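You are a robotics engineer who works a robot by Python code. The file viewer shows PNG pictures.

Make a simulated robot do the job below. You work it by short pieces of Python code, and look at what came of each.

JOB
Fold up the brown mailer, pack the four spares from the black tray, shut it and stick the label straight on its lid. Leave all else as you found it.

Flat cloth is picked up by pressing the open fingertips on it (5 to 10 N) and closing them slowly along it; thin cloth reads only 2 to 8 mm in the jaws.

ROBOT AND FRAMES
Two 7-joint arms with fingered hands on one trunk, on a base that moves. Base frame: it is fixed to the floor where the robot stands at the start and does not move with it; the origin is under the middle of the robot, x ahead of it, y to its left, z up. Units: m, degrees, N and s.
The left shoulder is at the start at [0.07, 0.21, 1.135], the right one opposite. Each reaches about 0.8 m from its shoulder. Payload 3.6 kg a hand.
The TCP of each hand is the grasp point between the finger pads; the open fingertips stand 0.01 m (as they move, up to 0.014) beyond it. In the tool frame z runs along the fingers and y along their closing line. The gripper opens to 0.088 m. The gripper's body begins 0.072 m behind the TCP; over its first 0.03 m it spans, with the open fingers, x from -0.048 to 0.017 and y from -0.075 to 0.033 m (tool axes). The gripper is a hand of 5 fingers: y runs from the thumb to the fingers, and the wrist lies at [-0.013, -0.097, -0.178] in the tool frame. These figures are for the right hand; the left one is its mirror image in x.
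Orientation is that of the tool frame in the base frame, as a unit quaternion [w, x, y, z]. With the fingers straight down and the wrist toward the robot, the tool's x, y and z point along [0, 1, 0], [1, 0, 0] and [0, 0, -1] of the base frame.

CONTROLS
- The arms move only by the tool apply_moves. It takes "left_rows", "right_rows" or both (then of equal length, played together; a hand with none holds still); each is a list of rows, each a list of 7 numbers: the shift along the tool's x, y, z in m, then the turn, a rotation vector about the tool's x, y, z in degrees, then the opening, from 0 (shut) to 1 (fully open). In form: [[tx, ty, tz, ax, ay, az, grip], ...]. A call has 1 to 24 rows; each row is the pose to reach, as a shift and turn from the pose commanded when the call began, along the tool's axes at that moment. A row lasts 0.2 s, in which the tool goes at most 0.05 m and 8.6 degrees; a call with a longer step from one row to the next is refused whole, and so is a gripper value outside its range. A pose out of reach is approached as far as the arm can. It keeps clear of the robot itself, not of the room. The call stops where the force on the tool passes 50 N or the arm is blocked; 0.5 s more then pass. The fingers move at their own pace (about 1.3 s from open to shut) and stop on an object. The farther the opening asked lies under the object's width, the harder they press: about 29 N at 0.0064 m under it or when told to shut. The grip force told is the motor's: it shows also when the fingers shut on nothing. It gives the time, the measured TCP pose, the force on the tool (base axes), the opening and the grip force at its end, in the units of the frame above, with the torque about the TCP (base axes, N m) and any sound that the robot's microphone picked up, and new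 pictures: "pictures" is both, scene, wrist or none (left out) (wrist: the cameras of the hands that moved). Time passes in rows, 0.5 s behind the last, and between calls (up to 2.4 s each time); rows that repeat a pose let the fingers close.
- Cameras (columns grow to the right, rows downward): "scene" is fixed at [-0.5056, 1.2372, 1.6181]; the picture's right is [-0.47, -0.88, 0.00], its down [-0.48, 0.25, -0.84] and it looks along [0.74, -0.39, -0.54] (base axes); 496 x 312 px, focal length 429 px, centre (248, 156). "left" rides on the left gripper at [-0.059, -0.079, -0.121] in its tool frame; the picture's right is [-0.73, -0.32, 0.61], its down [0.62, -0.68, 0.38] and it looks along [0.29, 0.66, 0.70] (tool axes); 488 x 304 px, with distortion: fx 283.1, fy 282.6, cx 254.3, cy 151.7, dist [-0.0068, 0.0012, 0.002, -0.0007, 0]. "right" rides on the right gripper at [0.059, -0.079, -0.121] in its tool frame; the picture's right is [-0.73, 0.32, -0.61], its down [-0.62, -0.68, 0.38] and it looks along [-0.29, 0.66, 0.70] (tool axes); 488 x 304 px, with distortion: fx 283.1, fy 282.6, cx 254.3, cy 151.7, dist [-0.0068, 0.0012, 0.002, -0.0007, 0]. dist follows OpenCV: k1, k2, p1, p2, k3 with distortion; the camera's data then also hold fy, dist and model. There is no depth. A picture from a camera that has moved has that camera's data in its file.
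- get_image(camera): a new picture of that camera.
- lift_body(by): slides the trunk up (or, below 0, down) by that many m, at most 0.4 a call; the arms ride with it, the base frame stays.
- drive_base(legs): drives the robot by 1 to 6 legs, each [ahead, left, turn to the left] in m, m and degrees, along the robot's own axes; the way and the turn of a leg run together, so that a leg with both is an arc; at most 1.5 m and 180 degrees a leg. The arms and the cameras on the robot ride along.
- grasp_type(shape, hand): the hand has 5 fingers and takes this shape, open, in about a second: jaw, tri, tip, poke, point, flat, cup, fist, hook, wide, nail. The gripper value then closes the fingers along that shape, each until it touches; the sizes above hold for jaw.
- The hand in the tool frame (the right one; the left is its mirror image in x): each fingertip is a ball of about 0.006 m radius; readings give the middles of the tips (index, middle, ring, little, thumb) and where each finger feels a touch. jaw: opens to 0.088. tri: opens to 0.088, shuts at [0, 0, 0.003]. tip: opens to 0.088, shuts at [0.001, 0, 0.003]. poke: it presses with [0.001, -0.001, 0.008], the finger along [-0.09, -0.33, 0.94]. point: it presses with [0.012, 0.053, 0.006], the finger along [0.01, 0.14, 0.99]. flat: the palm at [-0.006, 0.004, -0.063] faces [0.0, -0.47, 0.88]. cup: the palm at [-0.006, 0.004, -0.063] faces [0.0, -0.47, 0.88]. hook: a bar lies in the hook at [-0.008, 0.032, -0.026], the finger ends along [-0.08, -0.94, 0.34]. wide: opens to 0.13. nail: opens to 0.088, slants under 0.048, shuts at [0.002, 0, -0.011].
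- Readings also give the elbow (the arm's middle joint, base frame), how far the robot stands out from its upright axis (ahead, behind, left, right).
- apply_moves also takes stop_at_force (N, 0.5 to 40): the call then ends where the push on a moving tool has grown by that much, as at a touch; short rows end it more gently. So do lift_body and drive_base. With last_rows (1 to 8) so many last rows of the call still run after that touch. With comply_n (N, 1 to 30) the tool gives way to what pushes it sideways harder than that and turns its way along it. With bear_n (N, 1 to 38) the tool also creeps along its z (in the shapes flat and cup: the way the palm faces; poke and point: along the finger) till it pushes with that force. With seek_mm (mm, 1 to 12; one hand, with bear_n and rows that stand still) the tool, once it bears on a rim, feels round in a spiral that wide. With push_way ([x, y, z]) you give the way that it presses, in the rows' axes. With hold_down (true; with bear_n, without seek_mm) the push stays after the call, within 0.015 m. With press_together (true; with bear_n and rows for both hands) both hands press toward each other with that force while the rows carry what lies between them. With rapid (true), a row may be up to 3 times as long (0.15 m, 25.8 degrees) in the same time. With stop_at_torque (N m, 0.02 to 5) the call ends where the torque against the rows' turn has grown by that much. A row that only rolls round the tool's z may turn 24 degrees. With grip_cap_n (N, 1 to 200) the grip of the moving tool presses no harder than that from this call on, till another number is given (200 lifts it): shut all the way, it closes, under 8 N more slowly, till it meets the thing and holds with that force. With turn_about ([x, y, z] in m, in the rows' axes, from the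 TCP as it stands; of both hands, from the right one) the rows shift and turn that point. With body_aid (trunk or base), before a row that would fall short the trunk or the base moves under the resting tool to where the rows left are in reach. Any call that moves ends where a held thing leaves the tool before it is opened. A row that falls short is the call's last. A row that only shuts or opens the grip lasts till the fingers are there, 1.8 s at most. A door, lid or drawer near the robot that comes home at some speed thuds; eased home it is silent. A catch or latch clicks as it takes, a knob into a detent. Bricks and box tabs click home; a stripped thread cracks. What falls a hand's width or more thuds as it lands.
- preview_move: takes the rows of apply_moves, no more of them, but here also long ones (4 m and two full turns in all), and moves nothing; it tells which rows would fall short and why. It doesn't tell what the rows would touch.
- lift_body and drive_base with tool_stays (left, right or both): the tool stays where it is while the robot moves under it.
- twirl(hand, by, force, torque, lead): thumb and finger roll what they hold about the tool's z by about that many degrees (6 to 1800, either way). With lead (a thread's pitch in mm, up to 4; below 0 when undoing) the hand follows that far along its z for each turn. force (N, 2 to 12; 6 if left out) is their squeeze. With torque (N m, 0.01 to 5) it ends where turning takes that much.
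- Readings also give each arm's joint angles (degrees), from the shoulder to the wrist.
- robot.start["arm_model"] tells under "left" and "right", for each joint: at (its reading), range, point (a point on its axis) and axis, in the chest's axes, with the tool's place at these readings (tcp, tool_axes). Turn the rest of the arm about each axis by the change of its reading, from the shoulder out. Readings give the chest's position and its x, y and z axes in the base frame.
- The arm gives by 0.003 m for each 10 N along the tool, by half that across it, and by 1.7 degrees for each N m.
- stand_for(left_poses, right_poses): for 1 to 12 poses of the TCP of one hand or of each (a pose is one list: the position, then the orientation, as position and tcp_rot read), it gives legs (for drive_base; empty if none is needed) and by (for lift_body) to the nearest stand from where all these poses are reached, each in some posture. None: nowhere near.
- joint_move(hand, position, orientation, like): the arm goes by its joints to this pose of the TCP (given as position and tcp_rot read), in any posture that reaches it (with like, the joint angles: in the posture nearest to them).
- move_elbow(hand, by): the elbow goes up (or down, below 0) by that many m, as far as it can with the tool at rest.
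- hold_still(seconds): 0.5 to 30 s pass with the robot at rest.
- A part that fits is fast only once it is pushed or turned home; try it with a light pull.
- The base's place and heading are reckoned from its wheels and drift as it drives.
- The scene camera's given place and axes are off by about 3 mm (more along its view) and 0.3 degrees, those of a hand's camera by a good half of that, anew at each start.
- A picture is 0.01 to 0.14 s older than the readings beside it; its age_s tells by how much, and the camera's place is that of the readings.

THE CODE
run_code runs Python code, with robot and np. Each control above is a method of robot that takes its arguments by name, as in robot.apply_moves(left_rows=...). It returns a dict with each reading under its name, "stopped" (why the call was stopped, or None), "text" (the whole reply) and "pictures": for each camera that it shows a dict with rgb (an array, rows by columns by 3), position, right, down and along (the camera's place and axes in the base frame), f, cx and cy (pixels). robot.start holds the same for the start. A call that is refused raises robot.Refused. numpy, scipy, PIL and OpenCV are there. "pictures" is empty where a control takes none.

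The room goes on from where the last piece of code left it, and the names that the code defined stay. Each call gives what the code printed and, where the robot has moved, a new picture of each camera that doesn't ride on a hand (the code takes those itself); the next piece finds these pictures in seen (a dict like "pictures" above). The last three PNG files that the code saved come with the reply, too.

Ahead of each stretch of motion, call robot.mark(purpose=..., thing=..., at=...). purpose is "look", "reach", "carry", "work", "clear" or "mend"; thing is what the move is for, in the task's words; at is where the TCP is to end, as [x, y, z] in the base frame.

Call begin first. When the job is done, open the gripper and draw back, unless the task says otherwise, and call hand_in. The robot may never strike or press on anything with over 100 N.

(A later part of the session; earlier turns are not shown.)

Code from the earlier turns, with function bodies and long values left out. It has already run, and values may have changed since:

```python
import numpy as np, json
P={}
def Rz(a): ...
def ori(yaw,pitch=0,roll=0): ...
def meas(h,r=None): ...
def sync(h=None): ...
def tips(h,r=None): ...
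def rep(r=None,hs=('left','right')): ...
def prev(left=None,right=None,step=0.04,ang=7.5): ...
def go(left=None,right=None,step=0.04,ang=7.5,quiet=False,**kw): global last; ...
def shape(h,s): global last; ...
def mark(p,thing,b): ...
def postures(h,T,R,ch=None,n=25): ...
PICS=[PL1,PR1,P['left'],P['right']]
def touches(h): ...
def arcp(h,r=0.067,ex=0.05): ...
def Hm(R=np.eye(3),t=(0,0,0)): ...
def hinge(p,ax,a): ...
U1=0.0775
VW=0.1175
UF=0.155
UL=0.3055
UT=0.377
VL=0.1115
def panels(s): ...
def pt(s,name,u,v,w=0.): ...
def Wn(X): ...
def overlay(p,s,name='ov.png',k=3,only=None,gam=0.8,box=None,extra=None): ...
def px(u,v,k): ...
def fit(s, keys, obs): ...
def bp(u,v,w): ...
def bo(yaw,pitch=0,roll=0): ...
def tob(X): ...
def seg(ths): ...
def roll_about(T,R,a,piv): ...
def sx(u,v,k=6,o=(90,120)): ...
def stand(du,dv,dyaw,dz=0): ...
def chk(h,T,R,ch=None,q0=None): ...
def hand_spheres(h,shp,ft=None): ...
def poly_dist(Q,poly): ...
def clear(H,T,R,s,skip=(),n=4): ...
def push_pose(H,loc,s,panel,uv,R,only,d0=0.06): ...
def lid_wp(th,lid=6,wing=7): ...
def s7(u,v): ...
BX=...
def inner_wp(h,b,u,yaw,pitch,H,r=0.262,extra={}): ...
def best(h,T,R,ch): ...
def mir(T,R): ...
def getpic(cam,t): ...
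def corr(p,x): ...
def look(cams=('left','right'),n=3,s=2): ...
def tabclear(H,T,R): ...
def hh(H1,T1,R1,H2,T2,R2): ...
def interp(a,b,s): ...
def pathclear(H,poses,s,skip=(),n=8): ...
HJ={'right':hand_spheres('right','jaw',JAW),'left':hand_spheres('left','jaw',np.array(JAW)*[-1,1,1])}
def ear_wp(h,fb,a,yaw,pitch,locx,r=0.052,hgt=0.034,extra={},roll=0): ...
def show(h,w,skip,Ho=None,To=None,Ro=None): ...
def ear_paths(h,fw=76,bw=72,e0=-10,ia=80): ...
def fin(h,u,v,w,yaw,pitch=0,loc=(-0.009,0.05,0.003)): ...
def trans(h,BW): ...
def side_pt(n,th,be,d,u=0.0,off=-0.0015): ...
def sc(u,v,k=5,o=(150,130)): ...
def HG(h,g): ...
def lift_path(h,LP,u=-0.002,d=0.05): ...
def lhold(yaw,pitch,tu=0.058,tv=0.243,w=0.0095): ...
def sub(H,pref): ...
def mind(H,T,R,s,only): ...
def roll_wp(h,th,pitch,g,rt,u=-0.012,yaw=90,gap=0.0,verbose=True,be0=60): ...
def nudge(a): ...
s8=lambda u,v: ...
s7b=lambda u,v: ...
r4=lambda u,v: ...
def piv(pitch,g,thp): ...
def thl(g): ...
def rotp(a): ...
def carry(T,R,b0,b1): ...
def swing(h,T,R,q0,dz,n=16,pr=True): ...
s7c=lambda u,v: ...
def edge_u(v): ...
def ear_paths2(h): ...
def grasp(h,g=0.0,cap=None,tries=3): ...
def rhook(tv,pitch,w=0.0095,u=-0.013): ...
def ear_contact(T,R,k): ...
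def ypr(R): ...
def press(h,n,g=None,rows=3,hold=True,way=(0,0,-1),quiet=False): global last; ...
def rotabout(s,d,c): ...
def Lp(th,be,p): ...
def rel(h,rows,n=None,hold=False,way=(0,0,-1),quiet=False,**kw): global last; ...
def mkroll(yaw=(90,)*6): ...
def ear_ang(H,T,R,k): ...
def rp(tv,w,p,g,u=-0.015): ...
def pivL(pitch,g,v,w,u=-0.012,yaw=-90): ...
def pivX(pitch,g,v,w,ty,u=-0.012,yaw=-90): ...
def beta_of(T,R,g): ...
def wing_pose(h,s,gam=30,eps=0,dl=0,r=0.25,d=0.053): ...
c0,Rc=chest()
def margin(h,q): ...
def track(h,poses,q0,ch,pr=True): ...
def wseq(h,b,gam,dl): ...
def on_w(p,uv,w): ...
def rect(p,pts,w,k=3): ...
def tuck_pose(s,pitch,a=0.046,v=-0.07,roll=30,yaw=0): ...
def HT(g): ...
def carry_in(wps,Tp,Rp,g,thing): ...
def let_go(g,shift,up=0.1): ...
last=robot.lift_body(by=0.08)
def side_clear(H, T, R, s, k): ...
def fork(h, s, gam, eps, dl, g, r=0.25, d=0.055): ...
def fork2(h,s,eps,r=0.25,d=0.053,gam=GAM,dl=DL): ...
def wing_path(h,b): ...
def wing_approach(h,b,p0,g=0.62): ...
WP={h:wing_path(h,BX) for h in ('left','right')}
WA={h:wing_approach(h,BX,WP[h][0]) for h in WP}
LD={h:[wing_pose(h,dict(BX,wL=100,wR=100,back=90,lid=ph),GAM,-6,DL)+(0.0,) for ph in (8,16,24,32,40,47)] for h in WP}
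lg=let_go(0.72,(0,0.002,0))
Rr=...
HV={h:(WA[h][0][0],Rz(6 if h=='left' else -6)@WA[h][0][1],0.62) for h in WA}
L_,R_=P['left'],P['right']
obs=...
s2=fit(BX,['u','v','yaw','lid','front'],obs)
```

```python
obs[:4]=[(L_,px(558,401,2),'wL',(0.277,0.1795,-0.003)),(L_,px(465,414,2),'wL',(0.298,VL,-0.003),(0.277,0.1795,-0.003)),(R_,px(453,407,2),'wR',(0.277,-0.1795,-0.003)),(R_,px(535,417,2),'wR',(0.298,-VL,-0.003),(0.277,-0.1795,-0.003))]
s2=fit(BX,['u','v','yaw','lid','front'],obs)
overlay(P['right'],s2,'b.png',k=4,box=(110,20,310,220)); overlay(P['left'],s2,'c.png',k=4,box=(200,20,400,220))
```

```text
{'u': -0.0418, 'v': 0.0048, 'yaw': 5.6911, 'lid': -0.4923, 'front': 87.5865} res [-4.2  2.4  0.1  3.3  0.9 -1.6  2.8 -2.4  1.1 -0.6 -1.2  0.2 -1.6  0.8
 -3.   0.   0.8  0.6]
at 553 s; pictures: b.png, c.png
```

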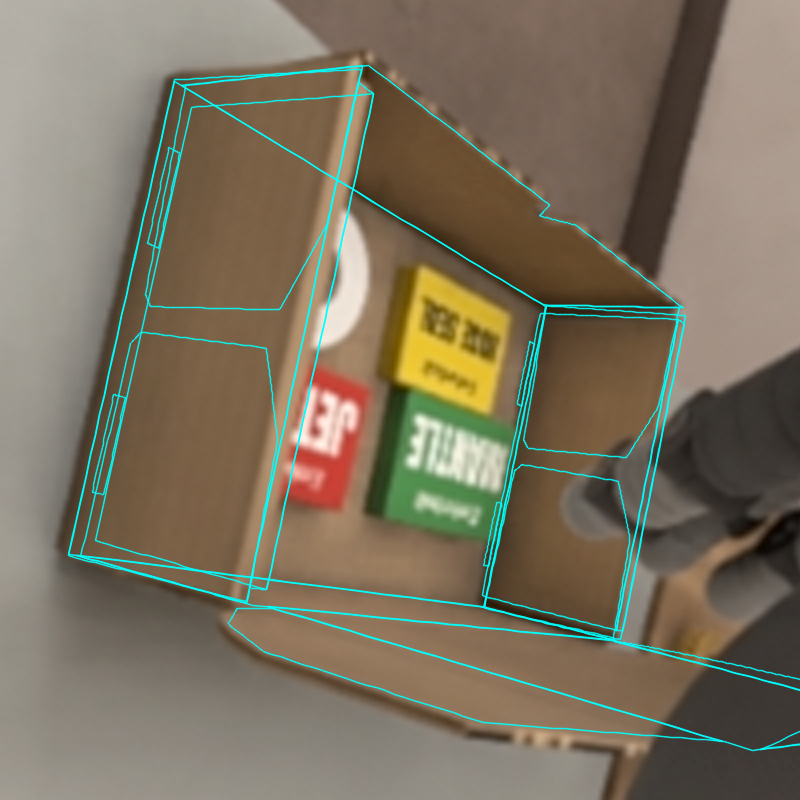

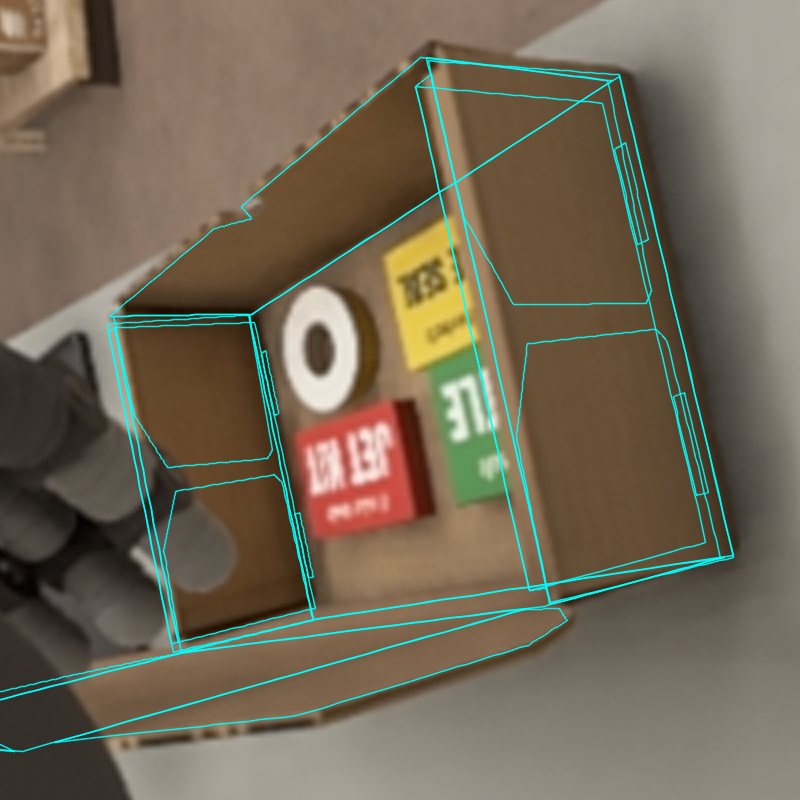

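```python
BX.update(u=-0.0418,v=0.0046,yaw=5.5,lid=-0.4,back=89,front=87)
WP={h:wing_path(h,BX) for h in ('left','right')}; WA={h:wing_approach(h,BX,WP[h][0]) for h in WP}
mark('reach','mailer lid wings',WP['right'][0][0])
def both(d,**kw): return go(left=d['left'],right=d['right'],**kw)
both({h:[WA[h][1][:2]+(0.58,),WA[h][2][:2]+(0.45,),WP[h][0][:2]+(0.2,0.003)] for h in WP},step=0.012,ang=4,quiet=True,grip_cap_n=200); print(last['stopped'])
rep(last)
look(('left','right')); overlay(P['right'],BX,'b.png',k=2); overlay(P['left'],BX,'c.png',k=2)
```

```text
None
t 556.5 stopped: None
  left T [0.0207 0.1774 0.1787] ypr [-146.4   -9.4   35.3] F [0.3 0.2 0.8] w 0.0154 ff 2.5 q [41, 53, -60, 92, 105, -64, -134] elb [-0.23  0.44  0.41]
  right T [ 0.0522 -0.1529  0.1778] ypr [157.4  -9.7 -35.5] F [ 0.4  0.3 -0.4] w 0.0191 ff 0.1 q [57, 41, -76, 74, 114, -72, -148] elb [-0.18 -0.39  0.42]
  | left_touch: [-, -, -, -, [-0.0024, -0.0044, -0.003]]
  | left joints allow a turn about the tool's z of: [170.0, -180.0]
  | right joints allow a turn about the tool's z of: [160.0, -160.0]
at 557 s; pictures: scene, right.png, b.png, c.png
```

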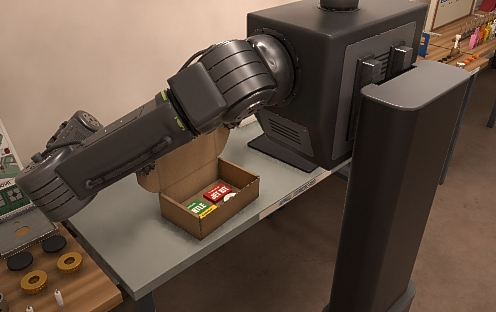

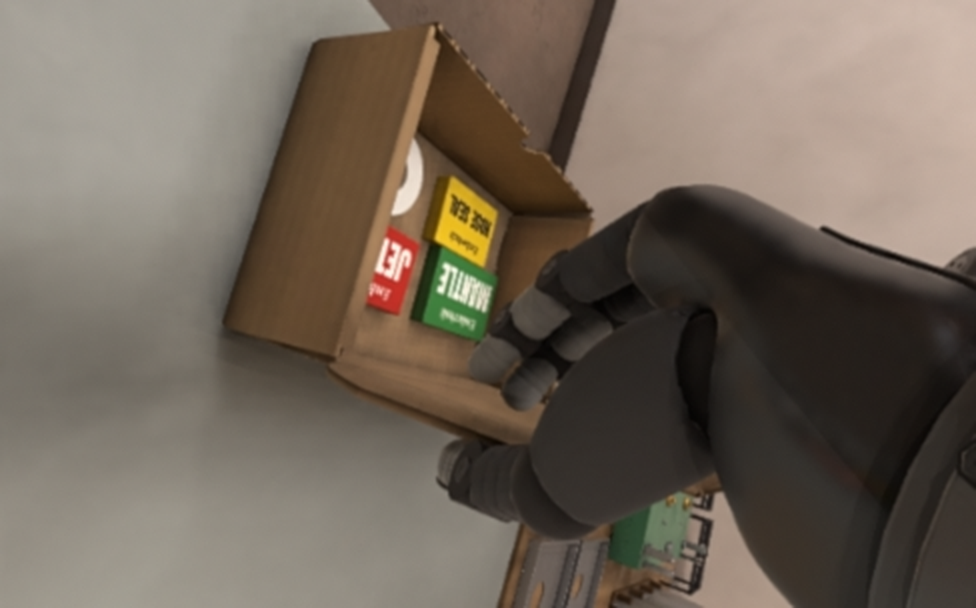

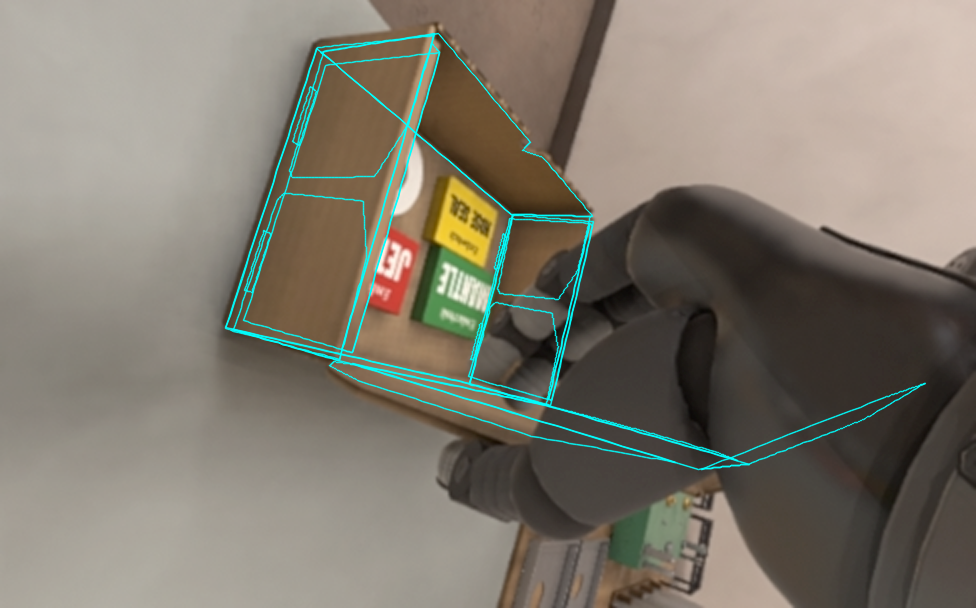

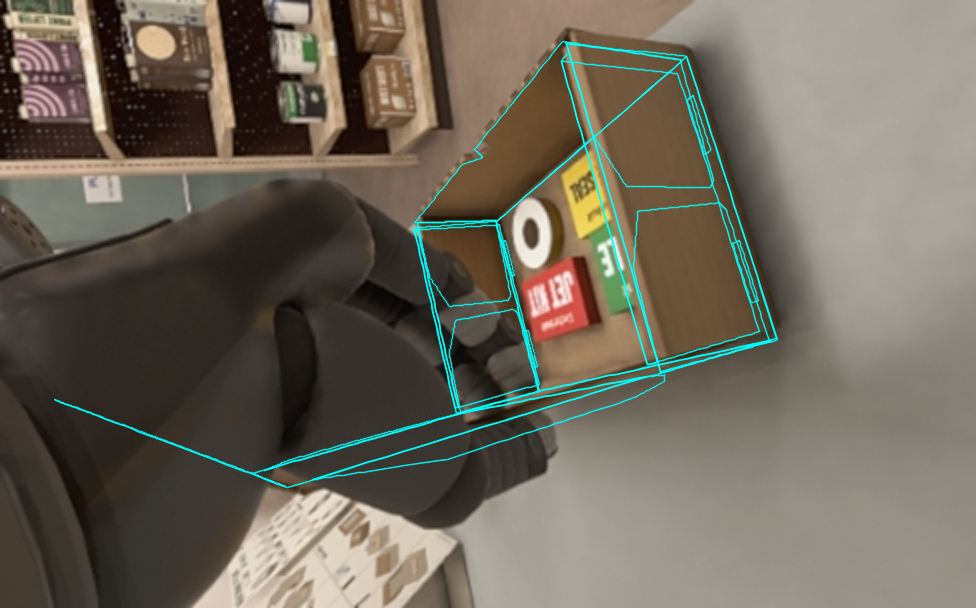

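```python
overlay(P['left'],None,'c.png',k=5,box=(180,100,400,280),gam=0.6); print(last['left_fingertips'],last['right_fingertips']); print(tob(tips('left')).round(3)); print(tob(tips('right')).round(3))
look(('scene',)); overlay(P['scene'],BX,'a.png',k=6,box=(110,120,290,260))
```

```text
[[-0.0044, 0.0099, 0.0019], [0.0091, 0.012, 0.0013], [0.0235, 0.0147, -0.0006], [0.0363, 0.0129, -0.0095], [-0.0011, -0.009, 0.001]] [[0.005, 0.0154, 0.003], [-0.01, 0.0157, 0.0031], [-0.023, 0.0147, 0.0005], [-0.0361, 0.0167, -0.01], [0.0002, -0.0159, 0.0027]]
[[0.07  0.163 0.173]
 [0.073 0.152 0.181]
 [0.075 0.141 0.191]
 [0.078 0.137 0.206]
 [0.086 0.171 0.178]]
[[ 0.065 -0.16   0.17 ]
 [ 0.071 -0.149  0.179]
 [ 0.075 -0.141  0.189]
 [ 0.074 -0.135  0.204]
 [ 0.093 -0.174  0.178]]
at 557 s; pictures: c.png, scene.png, a.png
```

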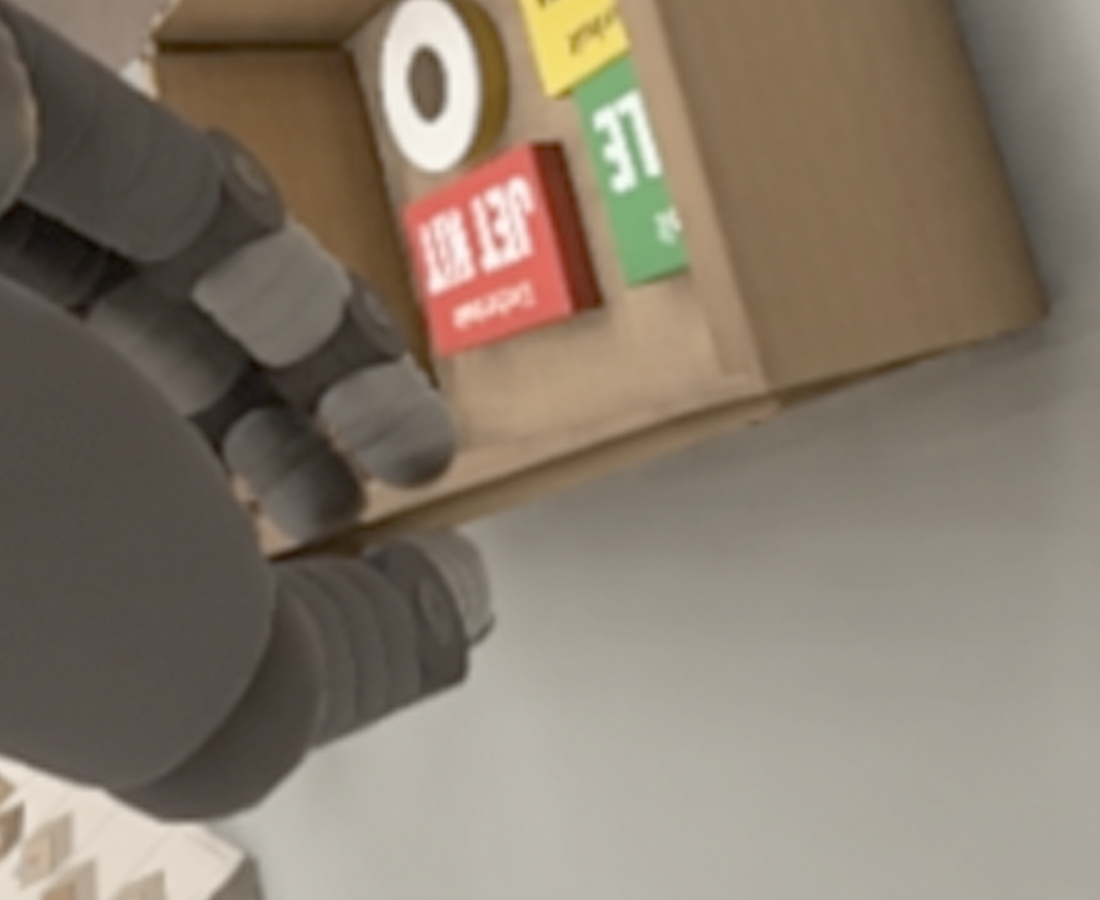

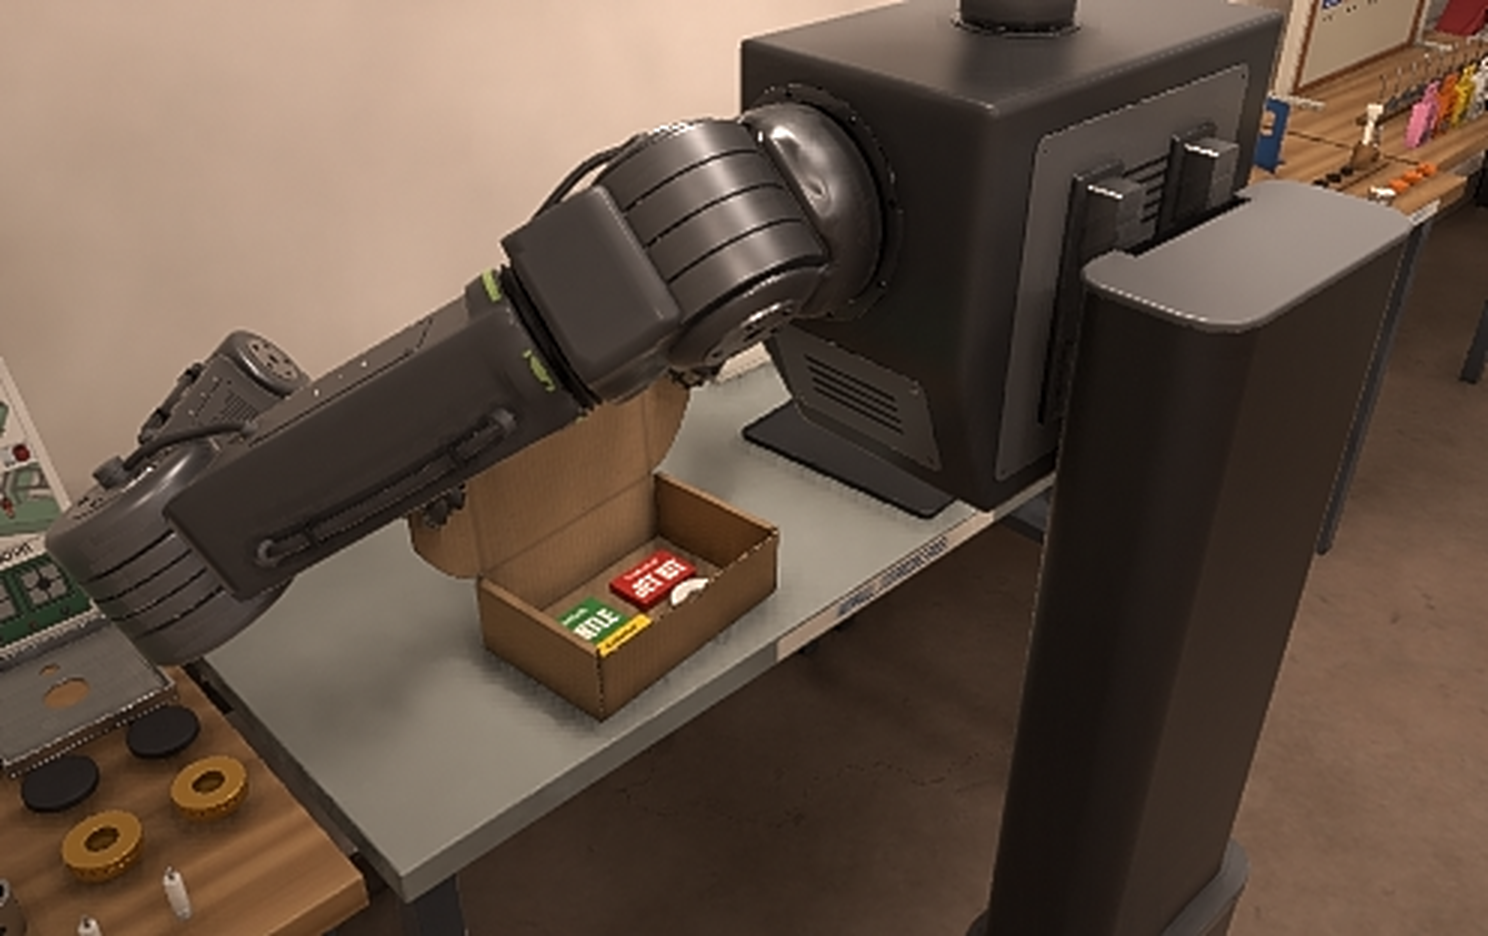

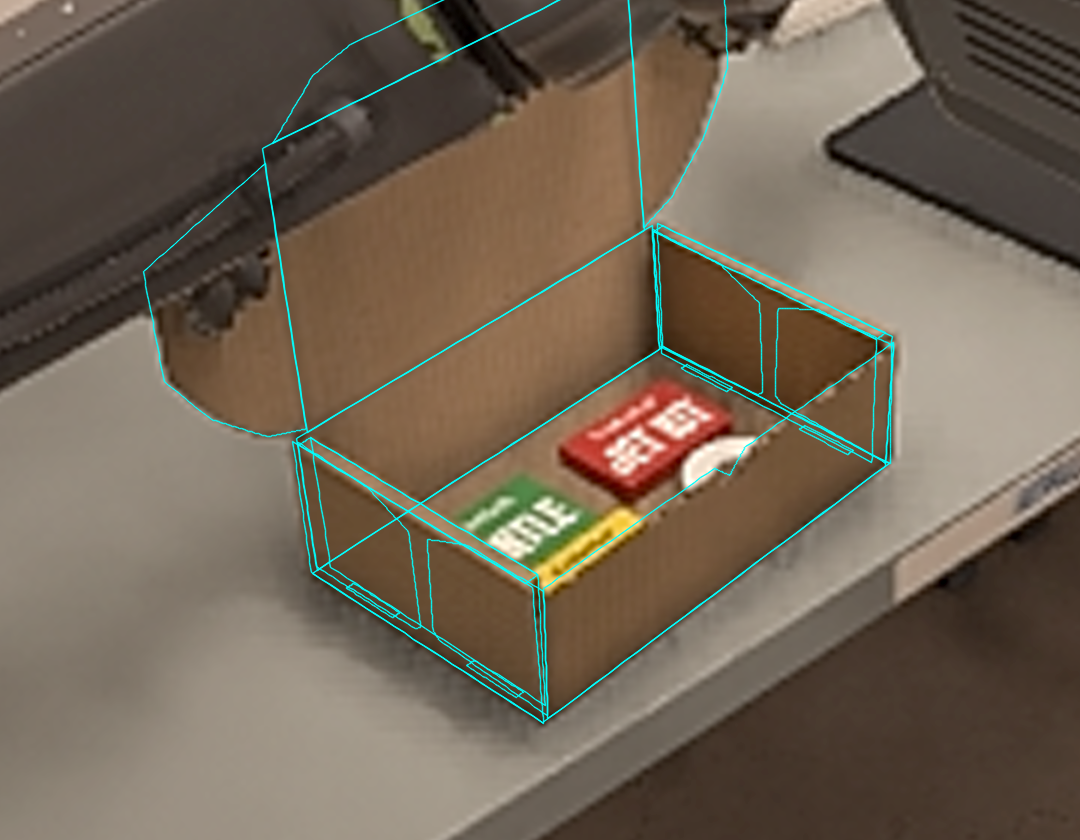

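```python
mark('work','mailer lid wings',WP['right'][-1][0])
both({h:[p[:2]+(0.11,) for p in WP[h][1:4]] for h in WP},step=0.006,ang=4.5,stop_at_force=15)
look(('left','right','scene')); s_=dict(BX,wL=45,wR=45); overlay(P['right'],s_,'b.png',k=2); overlay(P['left'],s_,'c.png',k=2); overlay(P['scene'],s_,'a.png',k=6,box=(110,120,290,260))
```

```text
t 559.7 stopped: None
  left T [-0.0134  0.1559  0.1793] ypr [-107.3  -10.6   35. ] F [ 1.2  0.1 -0.6] w 0.0101 ff 2.9 q [31, 61, -62, 118, 58, -38, -62] elb [-0.27  0.47  0.41]
  right T [ 0.0136 -0.1391  0.1804] ypr [118.3 -10.5 -34.7] F [-0.7  0.6  0.4] w 0.0095 ff 7.9 q [53, 55, -82, 107, 83, -35, -86] elb [-0.24 -0.45  0.44]
  | left_touch: [-, -, [0.0245, 0.0089, 0.0038], [0.0371, 0.007, -0.007], [-0.0002, -0.0113, -0.007]]
  | right_touch: [[0.0039, 0.0008, 0.0029], [-0.0123, 0.0069, 0.0082], [-0.0238, 0.0077, 0.0023], [-0.0356, 0.006, -0.0087], [0.0011, -0.003, -0.0013]]
  | left joints allow a turn about the tool's z of: [150.0, -100.0]
  | right joints allow a turn about the tool's z of: [120.0, -160.0]
at 560 s; pictures: scene, b.png, c.png, a.png
```

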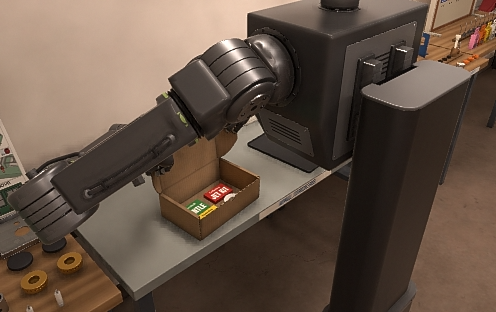

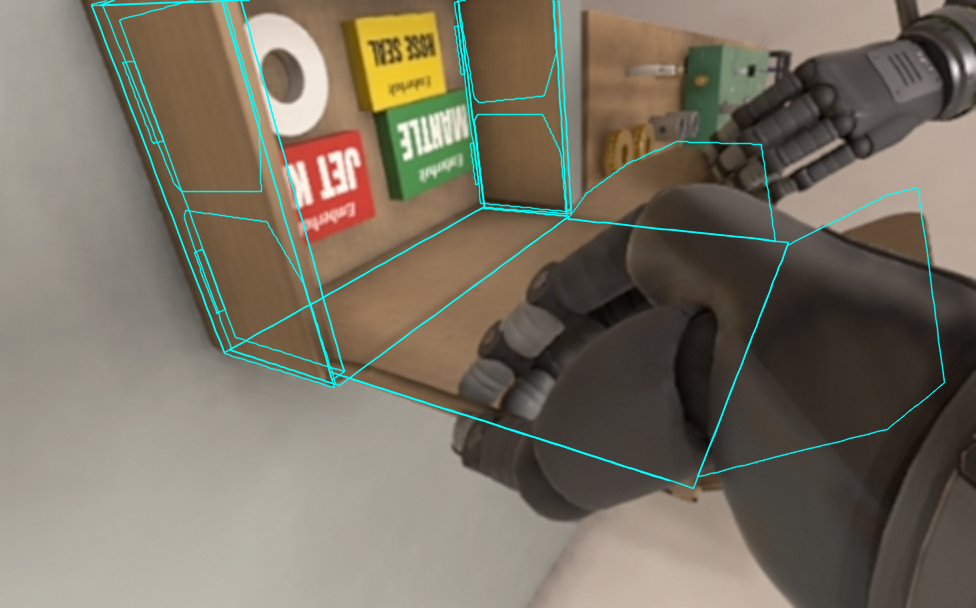

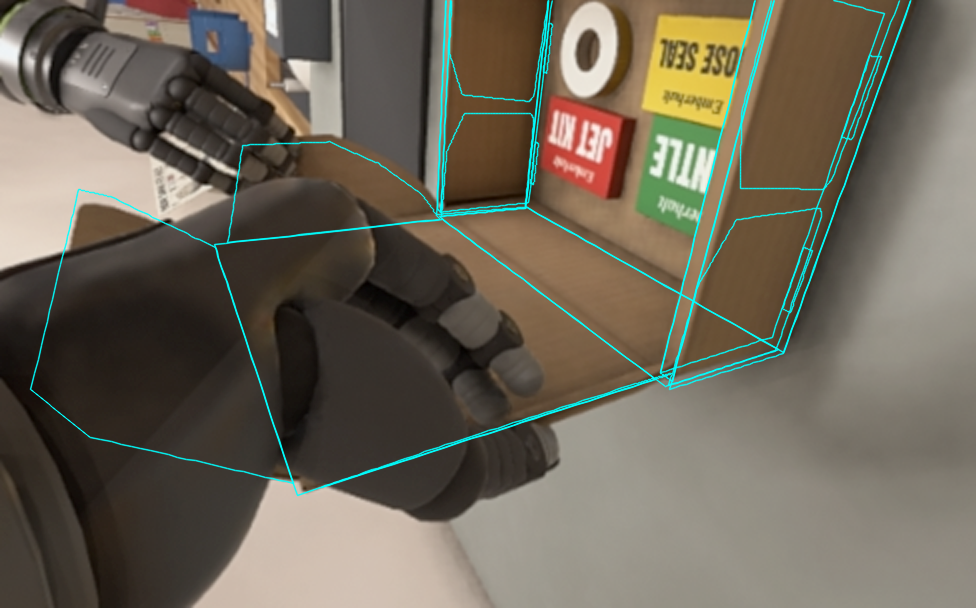

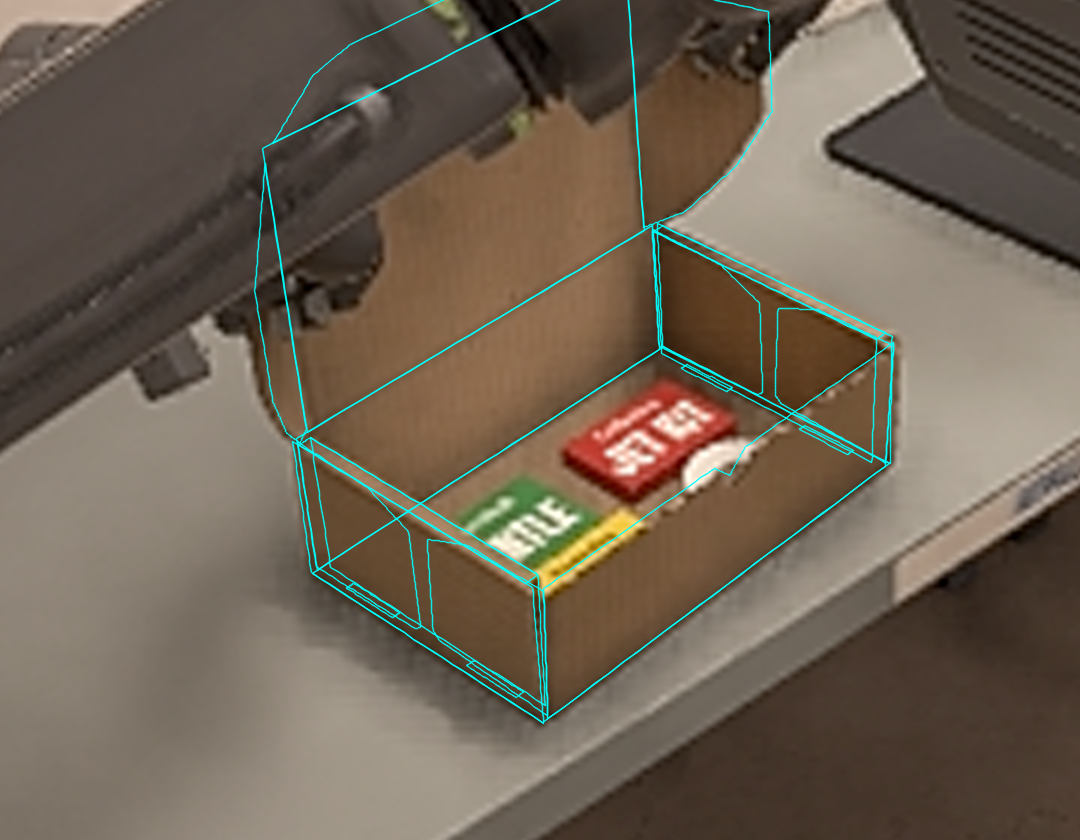

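```python
BX.update(u=-0.0445,yaw=5.0)
WP={h:wing_path(h,BX) for h in ('left','right')}
both({h:[WP[h][4][:2]+(0.04,)]+[p[:2]+(0.0,) for p in WP[h][5:]] for h in WP},step=0.006,ang=4.5,grip_cap_n=22)
look(('left','right','scene')); s_=dict(BX,wL=100,wR=100); overlay(P['right'],s_,'b.png',k=2); overlay(P['left'],s_,'c.png',k=2); overlay(P['scene'],s_,'a.png',k=6,box=(110,120,290,260))
```

```text
t 562.5 stopped: None
  left T [-0.0269  0.1099  0.1799] ypr [-81.1 -11.2  34.7] F [0.3 2.4 0.8] w 0.0034 ff 22.5 q [19, 44, -54, 126, 17, -62, -21] elb [-0.29  0.41  0.33]
  right T [-0.0101 -0.0947  0.1788] ypr [ 90.7 -10.9 -34.5] F [-1.6 -1.4  2. ] w 0.0036 ff 22.0 q [40, 47, -73, 119, 29, -50, -24] elb [-0.25 -0.42  0.38]
  | left_touch: [[-0.0085, 0.0014, 0.0021], [0.009, 0.0014, 0.0022], -, -, [-0.0017, -0.0038, 0.001]]
  | right_touch: [[0.0076, 0.0013, 0.0023], [-0.0084, 0.0002, 0.0029], -, -, [0.0026, -0.0019, -0.0002]]
  | left joints allow a turn about the tool's z of: [160.0, -110.0]
  | right joints allow a turn about the tool's z of: [130.0, -160.0]
at 563 s; pictures: scene, b.png, c.png, a.png
```

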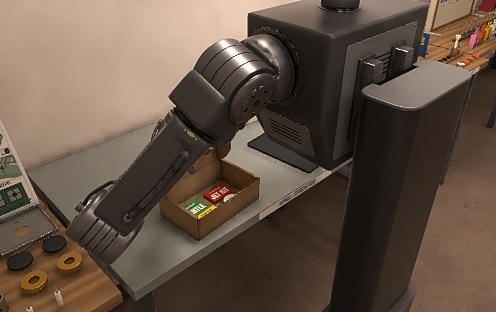

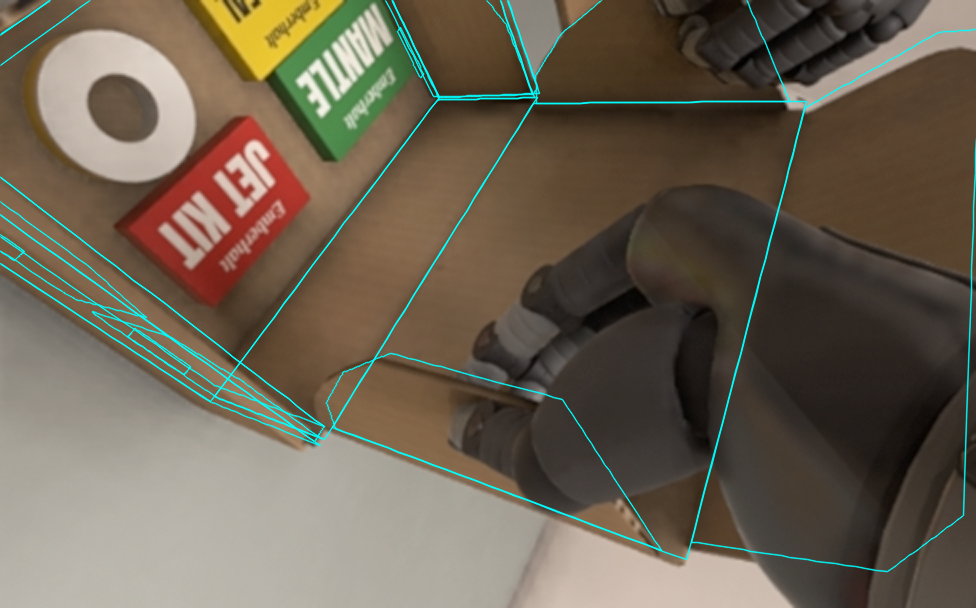

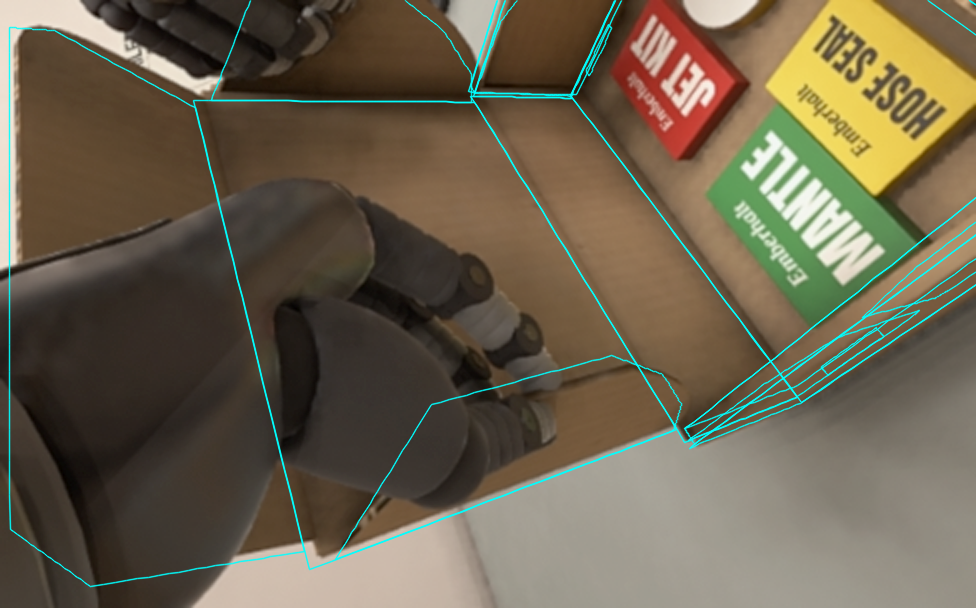

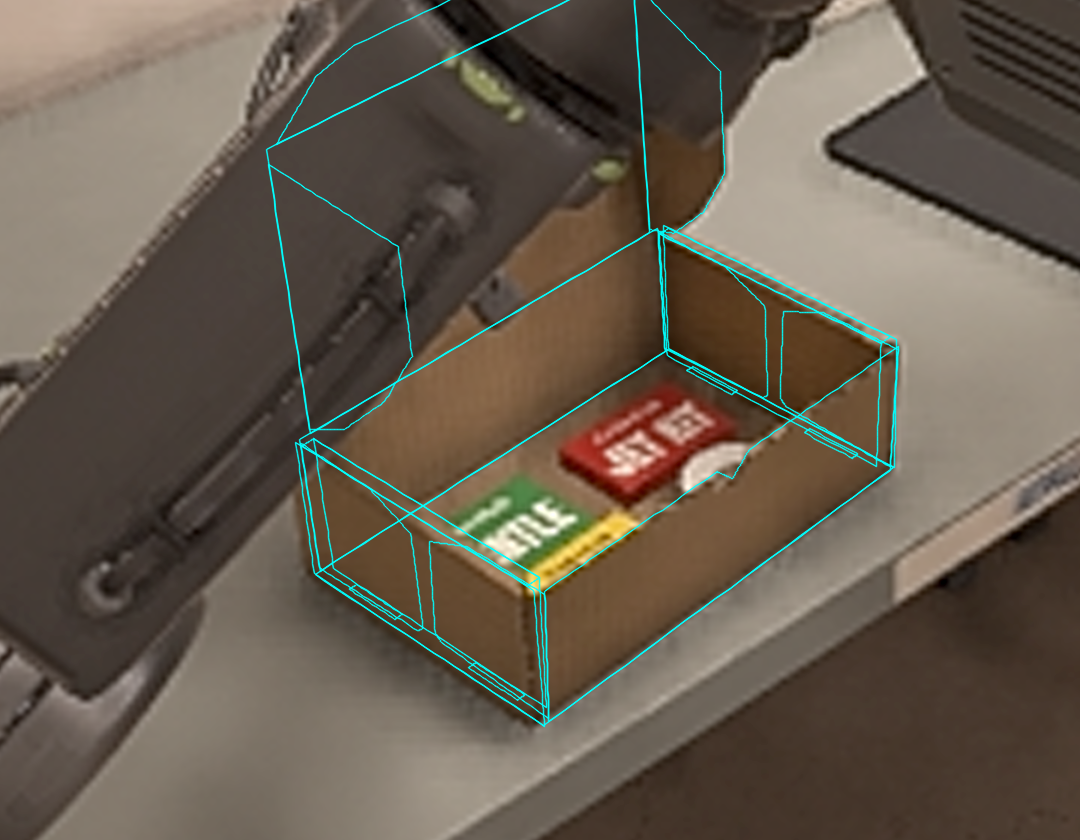

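```python
S_,L_,R_=P['scene'],P['left'],P['right']; o=(110,120)
obs=[(L_,px(637,366,2),'wL',(0.221,0.1795,-0.0015)),(L_,px(318,557,2),'lid',(UL,VL,-0.002)),(L_,px(583,105,2),'base',(0.0755,-0.112)),(R_,px(385,360,2),'wR',(0.221,-0.1795,-0.0015)),(R_,px(682,566,2),'lid',(UL,-VL,-0.002)),(R_,px(436,104,2),'base',(0.0755,0.112)),
(S_,sc(532,722,6,o),'front',(-U1,VW+0.003,-0.003)),(S_,sc(529,593,6,o),'front',(-UF,VW,-0.002)),(S_,sc(899,350,6,o),'front',(-UF,-VW,-0.002)),(S_,sc(893,468,6,o),'front',(-U1,-VW-0.003,-0.003)),
(L_,px(17,40,2),'tuck',(UT,0.09),(UT,-0.09)),(L_,px(17,250,2),'tuck',(UT,0.09),(UT,-0.09))]
s2=fit(dict(BX,wL=100,wR=100),['u','v','w','yaw','lid','wL','wR','tuck'],obs)
for h in ('left','right'):
    T,R=meas(h); p=T+R@np.array([0,0,0.002]); M=panels(s2)['lid'][0]; q=(p-M[:3,3])@M[:3,:3]; print(h,q.round(4),'wing angle from pinch',90+np.degrees(np.arctan2(VL-abs(q[1]),q[2]+0.0015)))
overlay(P['right'],s2,'b.png',k=2); overlay(P['left'],s2,'c.png',k=2)
```

```text
{'u': -0.04, 'v': 0.0026, 'w': -0.0022, 'yaw': 5.6536, 'lid': 1.7417, 'wL': 94.4994, 'wR': 102.5179, 'tuck': 35.6325} res [-1.3  0.9 -1.3  2.  -3.7  0.5 -1.5 -1.2 -2.  -1.4 -3.   1.7  2.9  0.5
  3.3 -0.5 -0.4 -1.   0.  -0.5  0.1 -0.1]
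left [0.2557 0.106  0.0529] wing angle from pinch 95.81373838302528
right [ 0.2546 -0.1003  0.0563] wing angle from pinch 100.99675923679527
at 563 s; pictures: b.png, c.png
```

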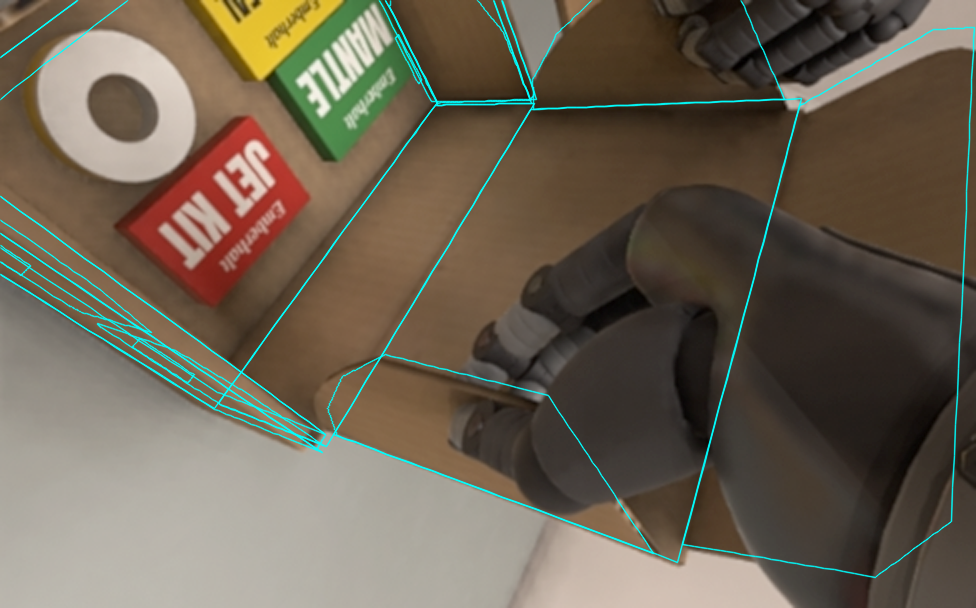

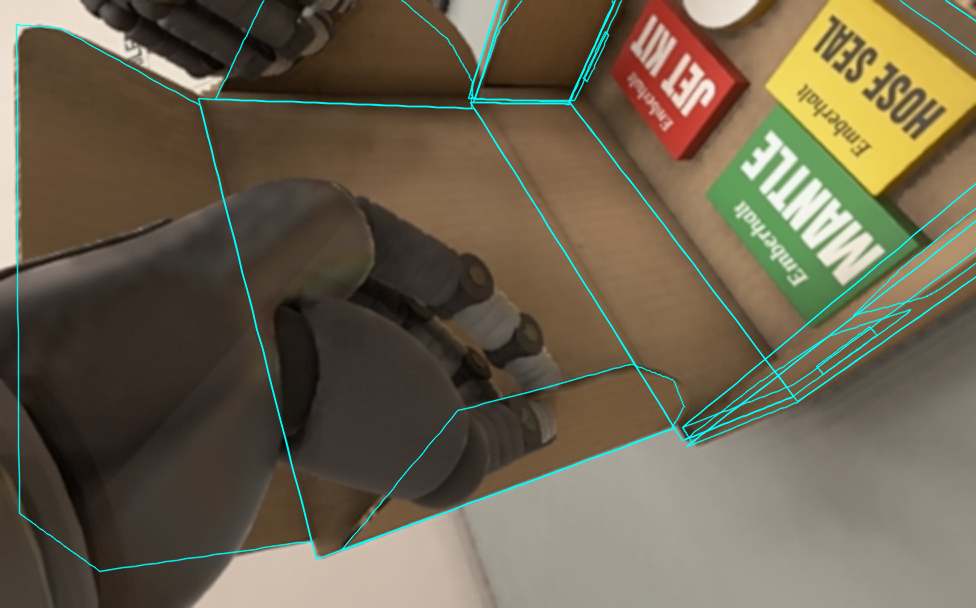

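```python
import inspect, time
look(('left','right','scene'))
overlay(P['left'],s2,'a.png',2); overlay(P['right'],s2,'b.png',2); overlay(P['scene'],s2,'c.png',3)
rep()
```

```text
t 562.5 stopped: None
  left T [-0.0269  0.1099  0.1799] ypr [-81.1 -11.2  34.7] F [0.3 2.4 0.8] w 0.0034 ff 22.5 q [19, 44, -54, 126, 17, -62, -21] elb [-0.29  0.41  0.33]
  right T [-0.0101 -0.0947  0.1788] ypr [ 90.7 -10.9 -34.5] F [-1.6 -1.4  2. ] w 0.0036 ff 22.0 q [40, 47, -73, 119, 29, -50, -24] elb [-0.25 -0.42  0.38]
  | left_touch: [[-0.0085, 0.0014, 0.0021], [0.009, 0.0014, 0.0022], -, -, [-0.0017, -0.0038, 0.001]]
  | right_touch: [[0.0076, 0.0013, 0.0023], [-0.0084, 0.0002, 0.0029], -, -, [0.0026, -0.0019, -0.0002]]
  | left joints allow a turn about the tool's z of: [160.0, -110.0]
  | right joints allow a turn about the tool's z of: [130.0, -160.0]
at 563 s; pictures: a.png, b.png, c.png
```

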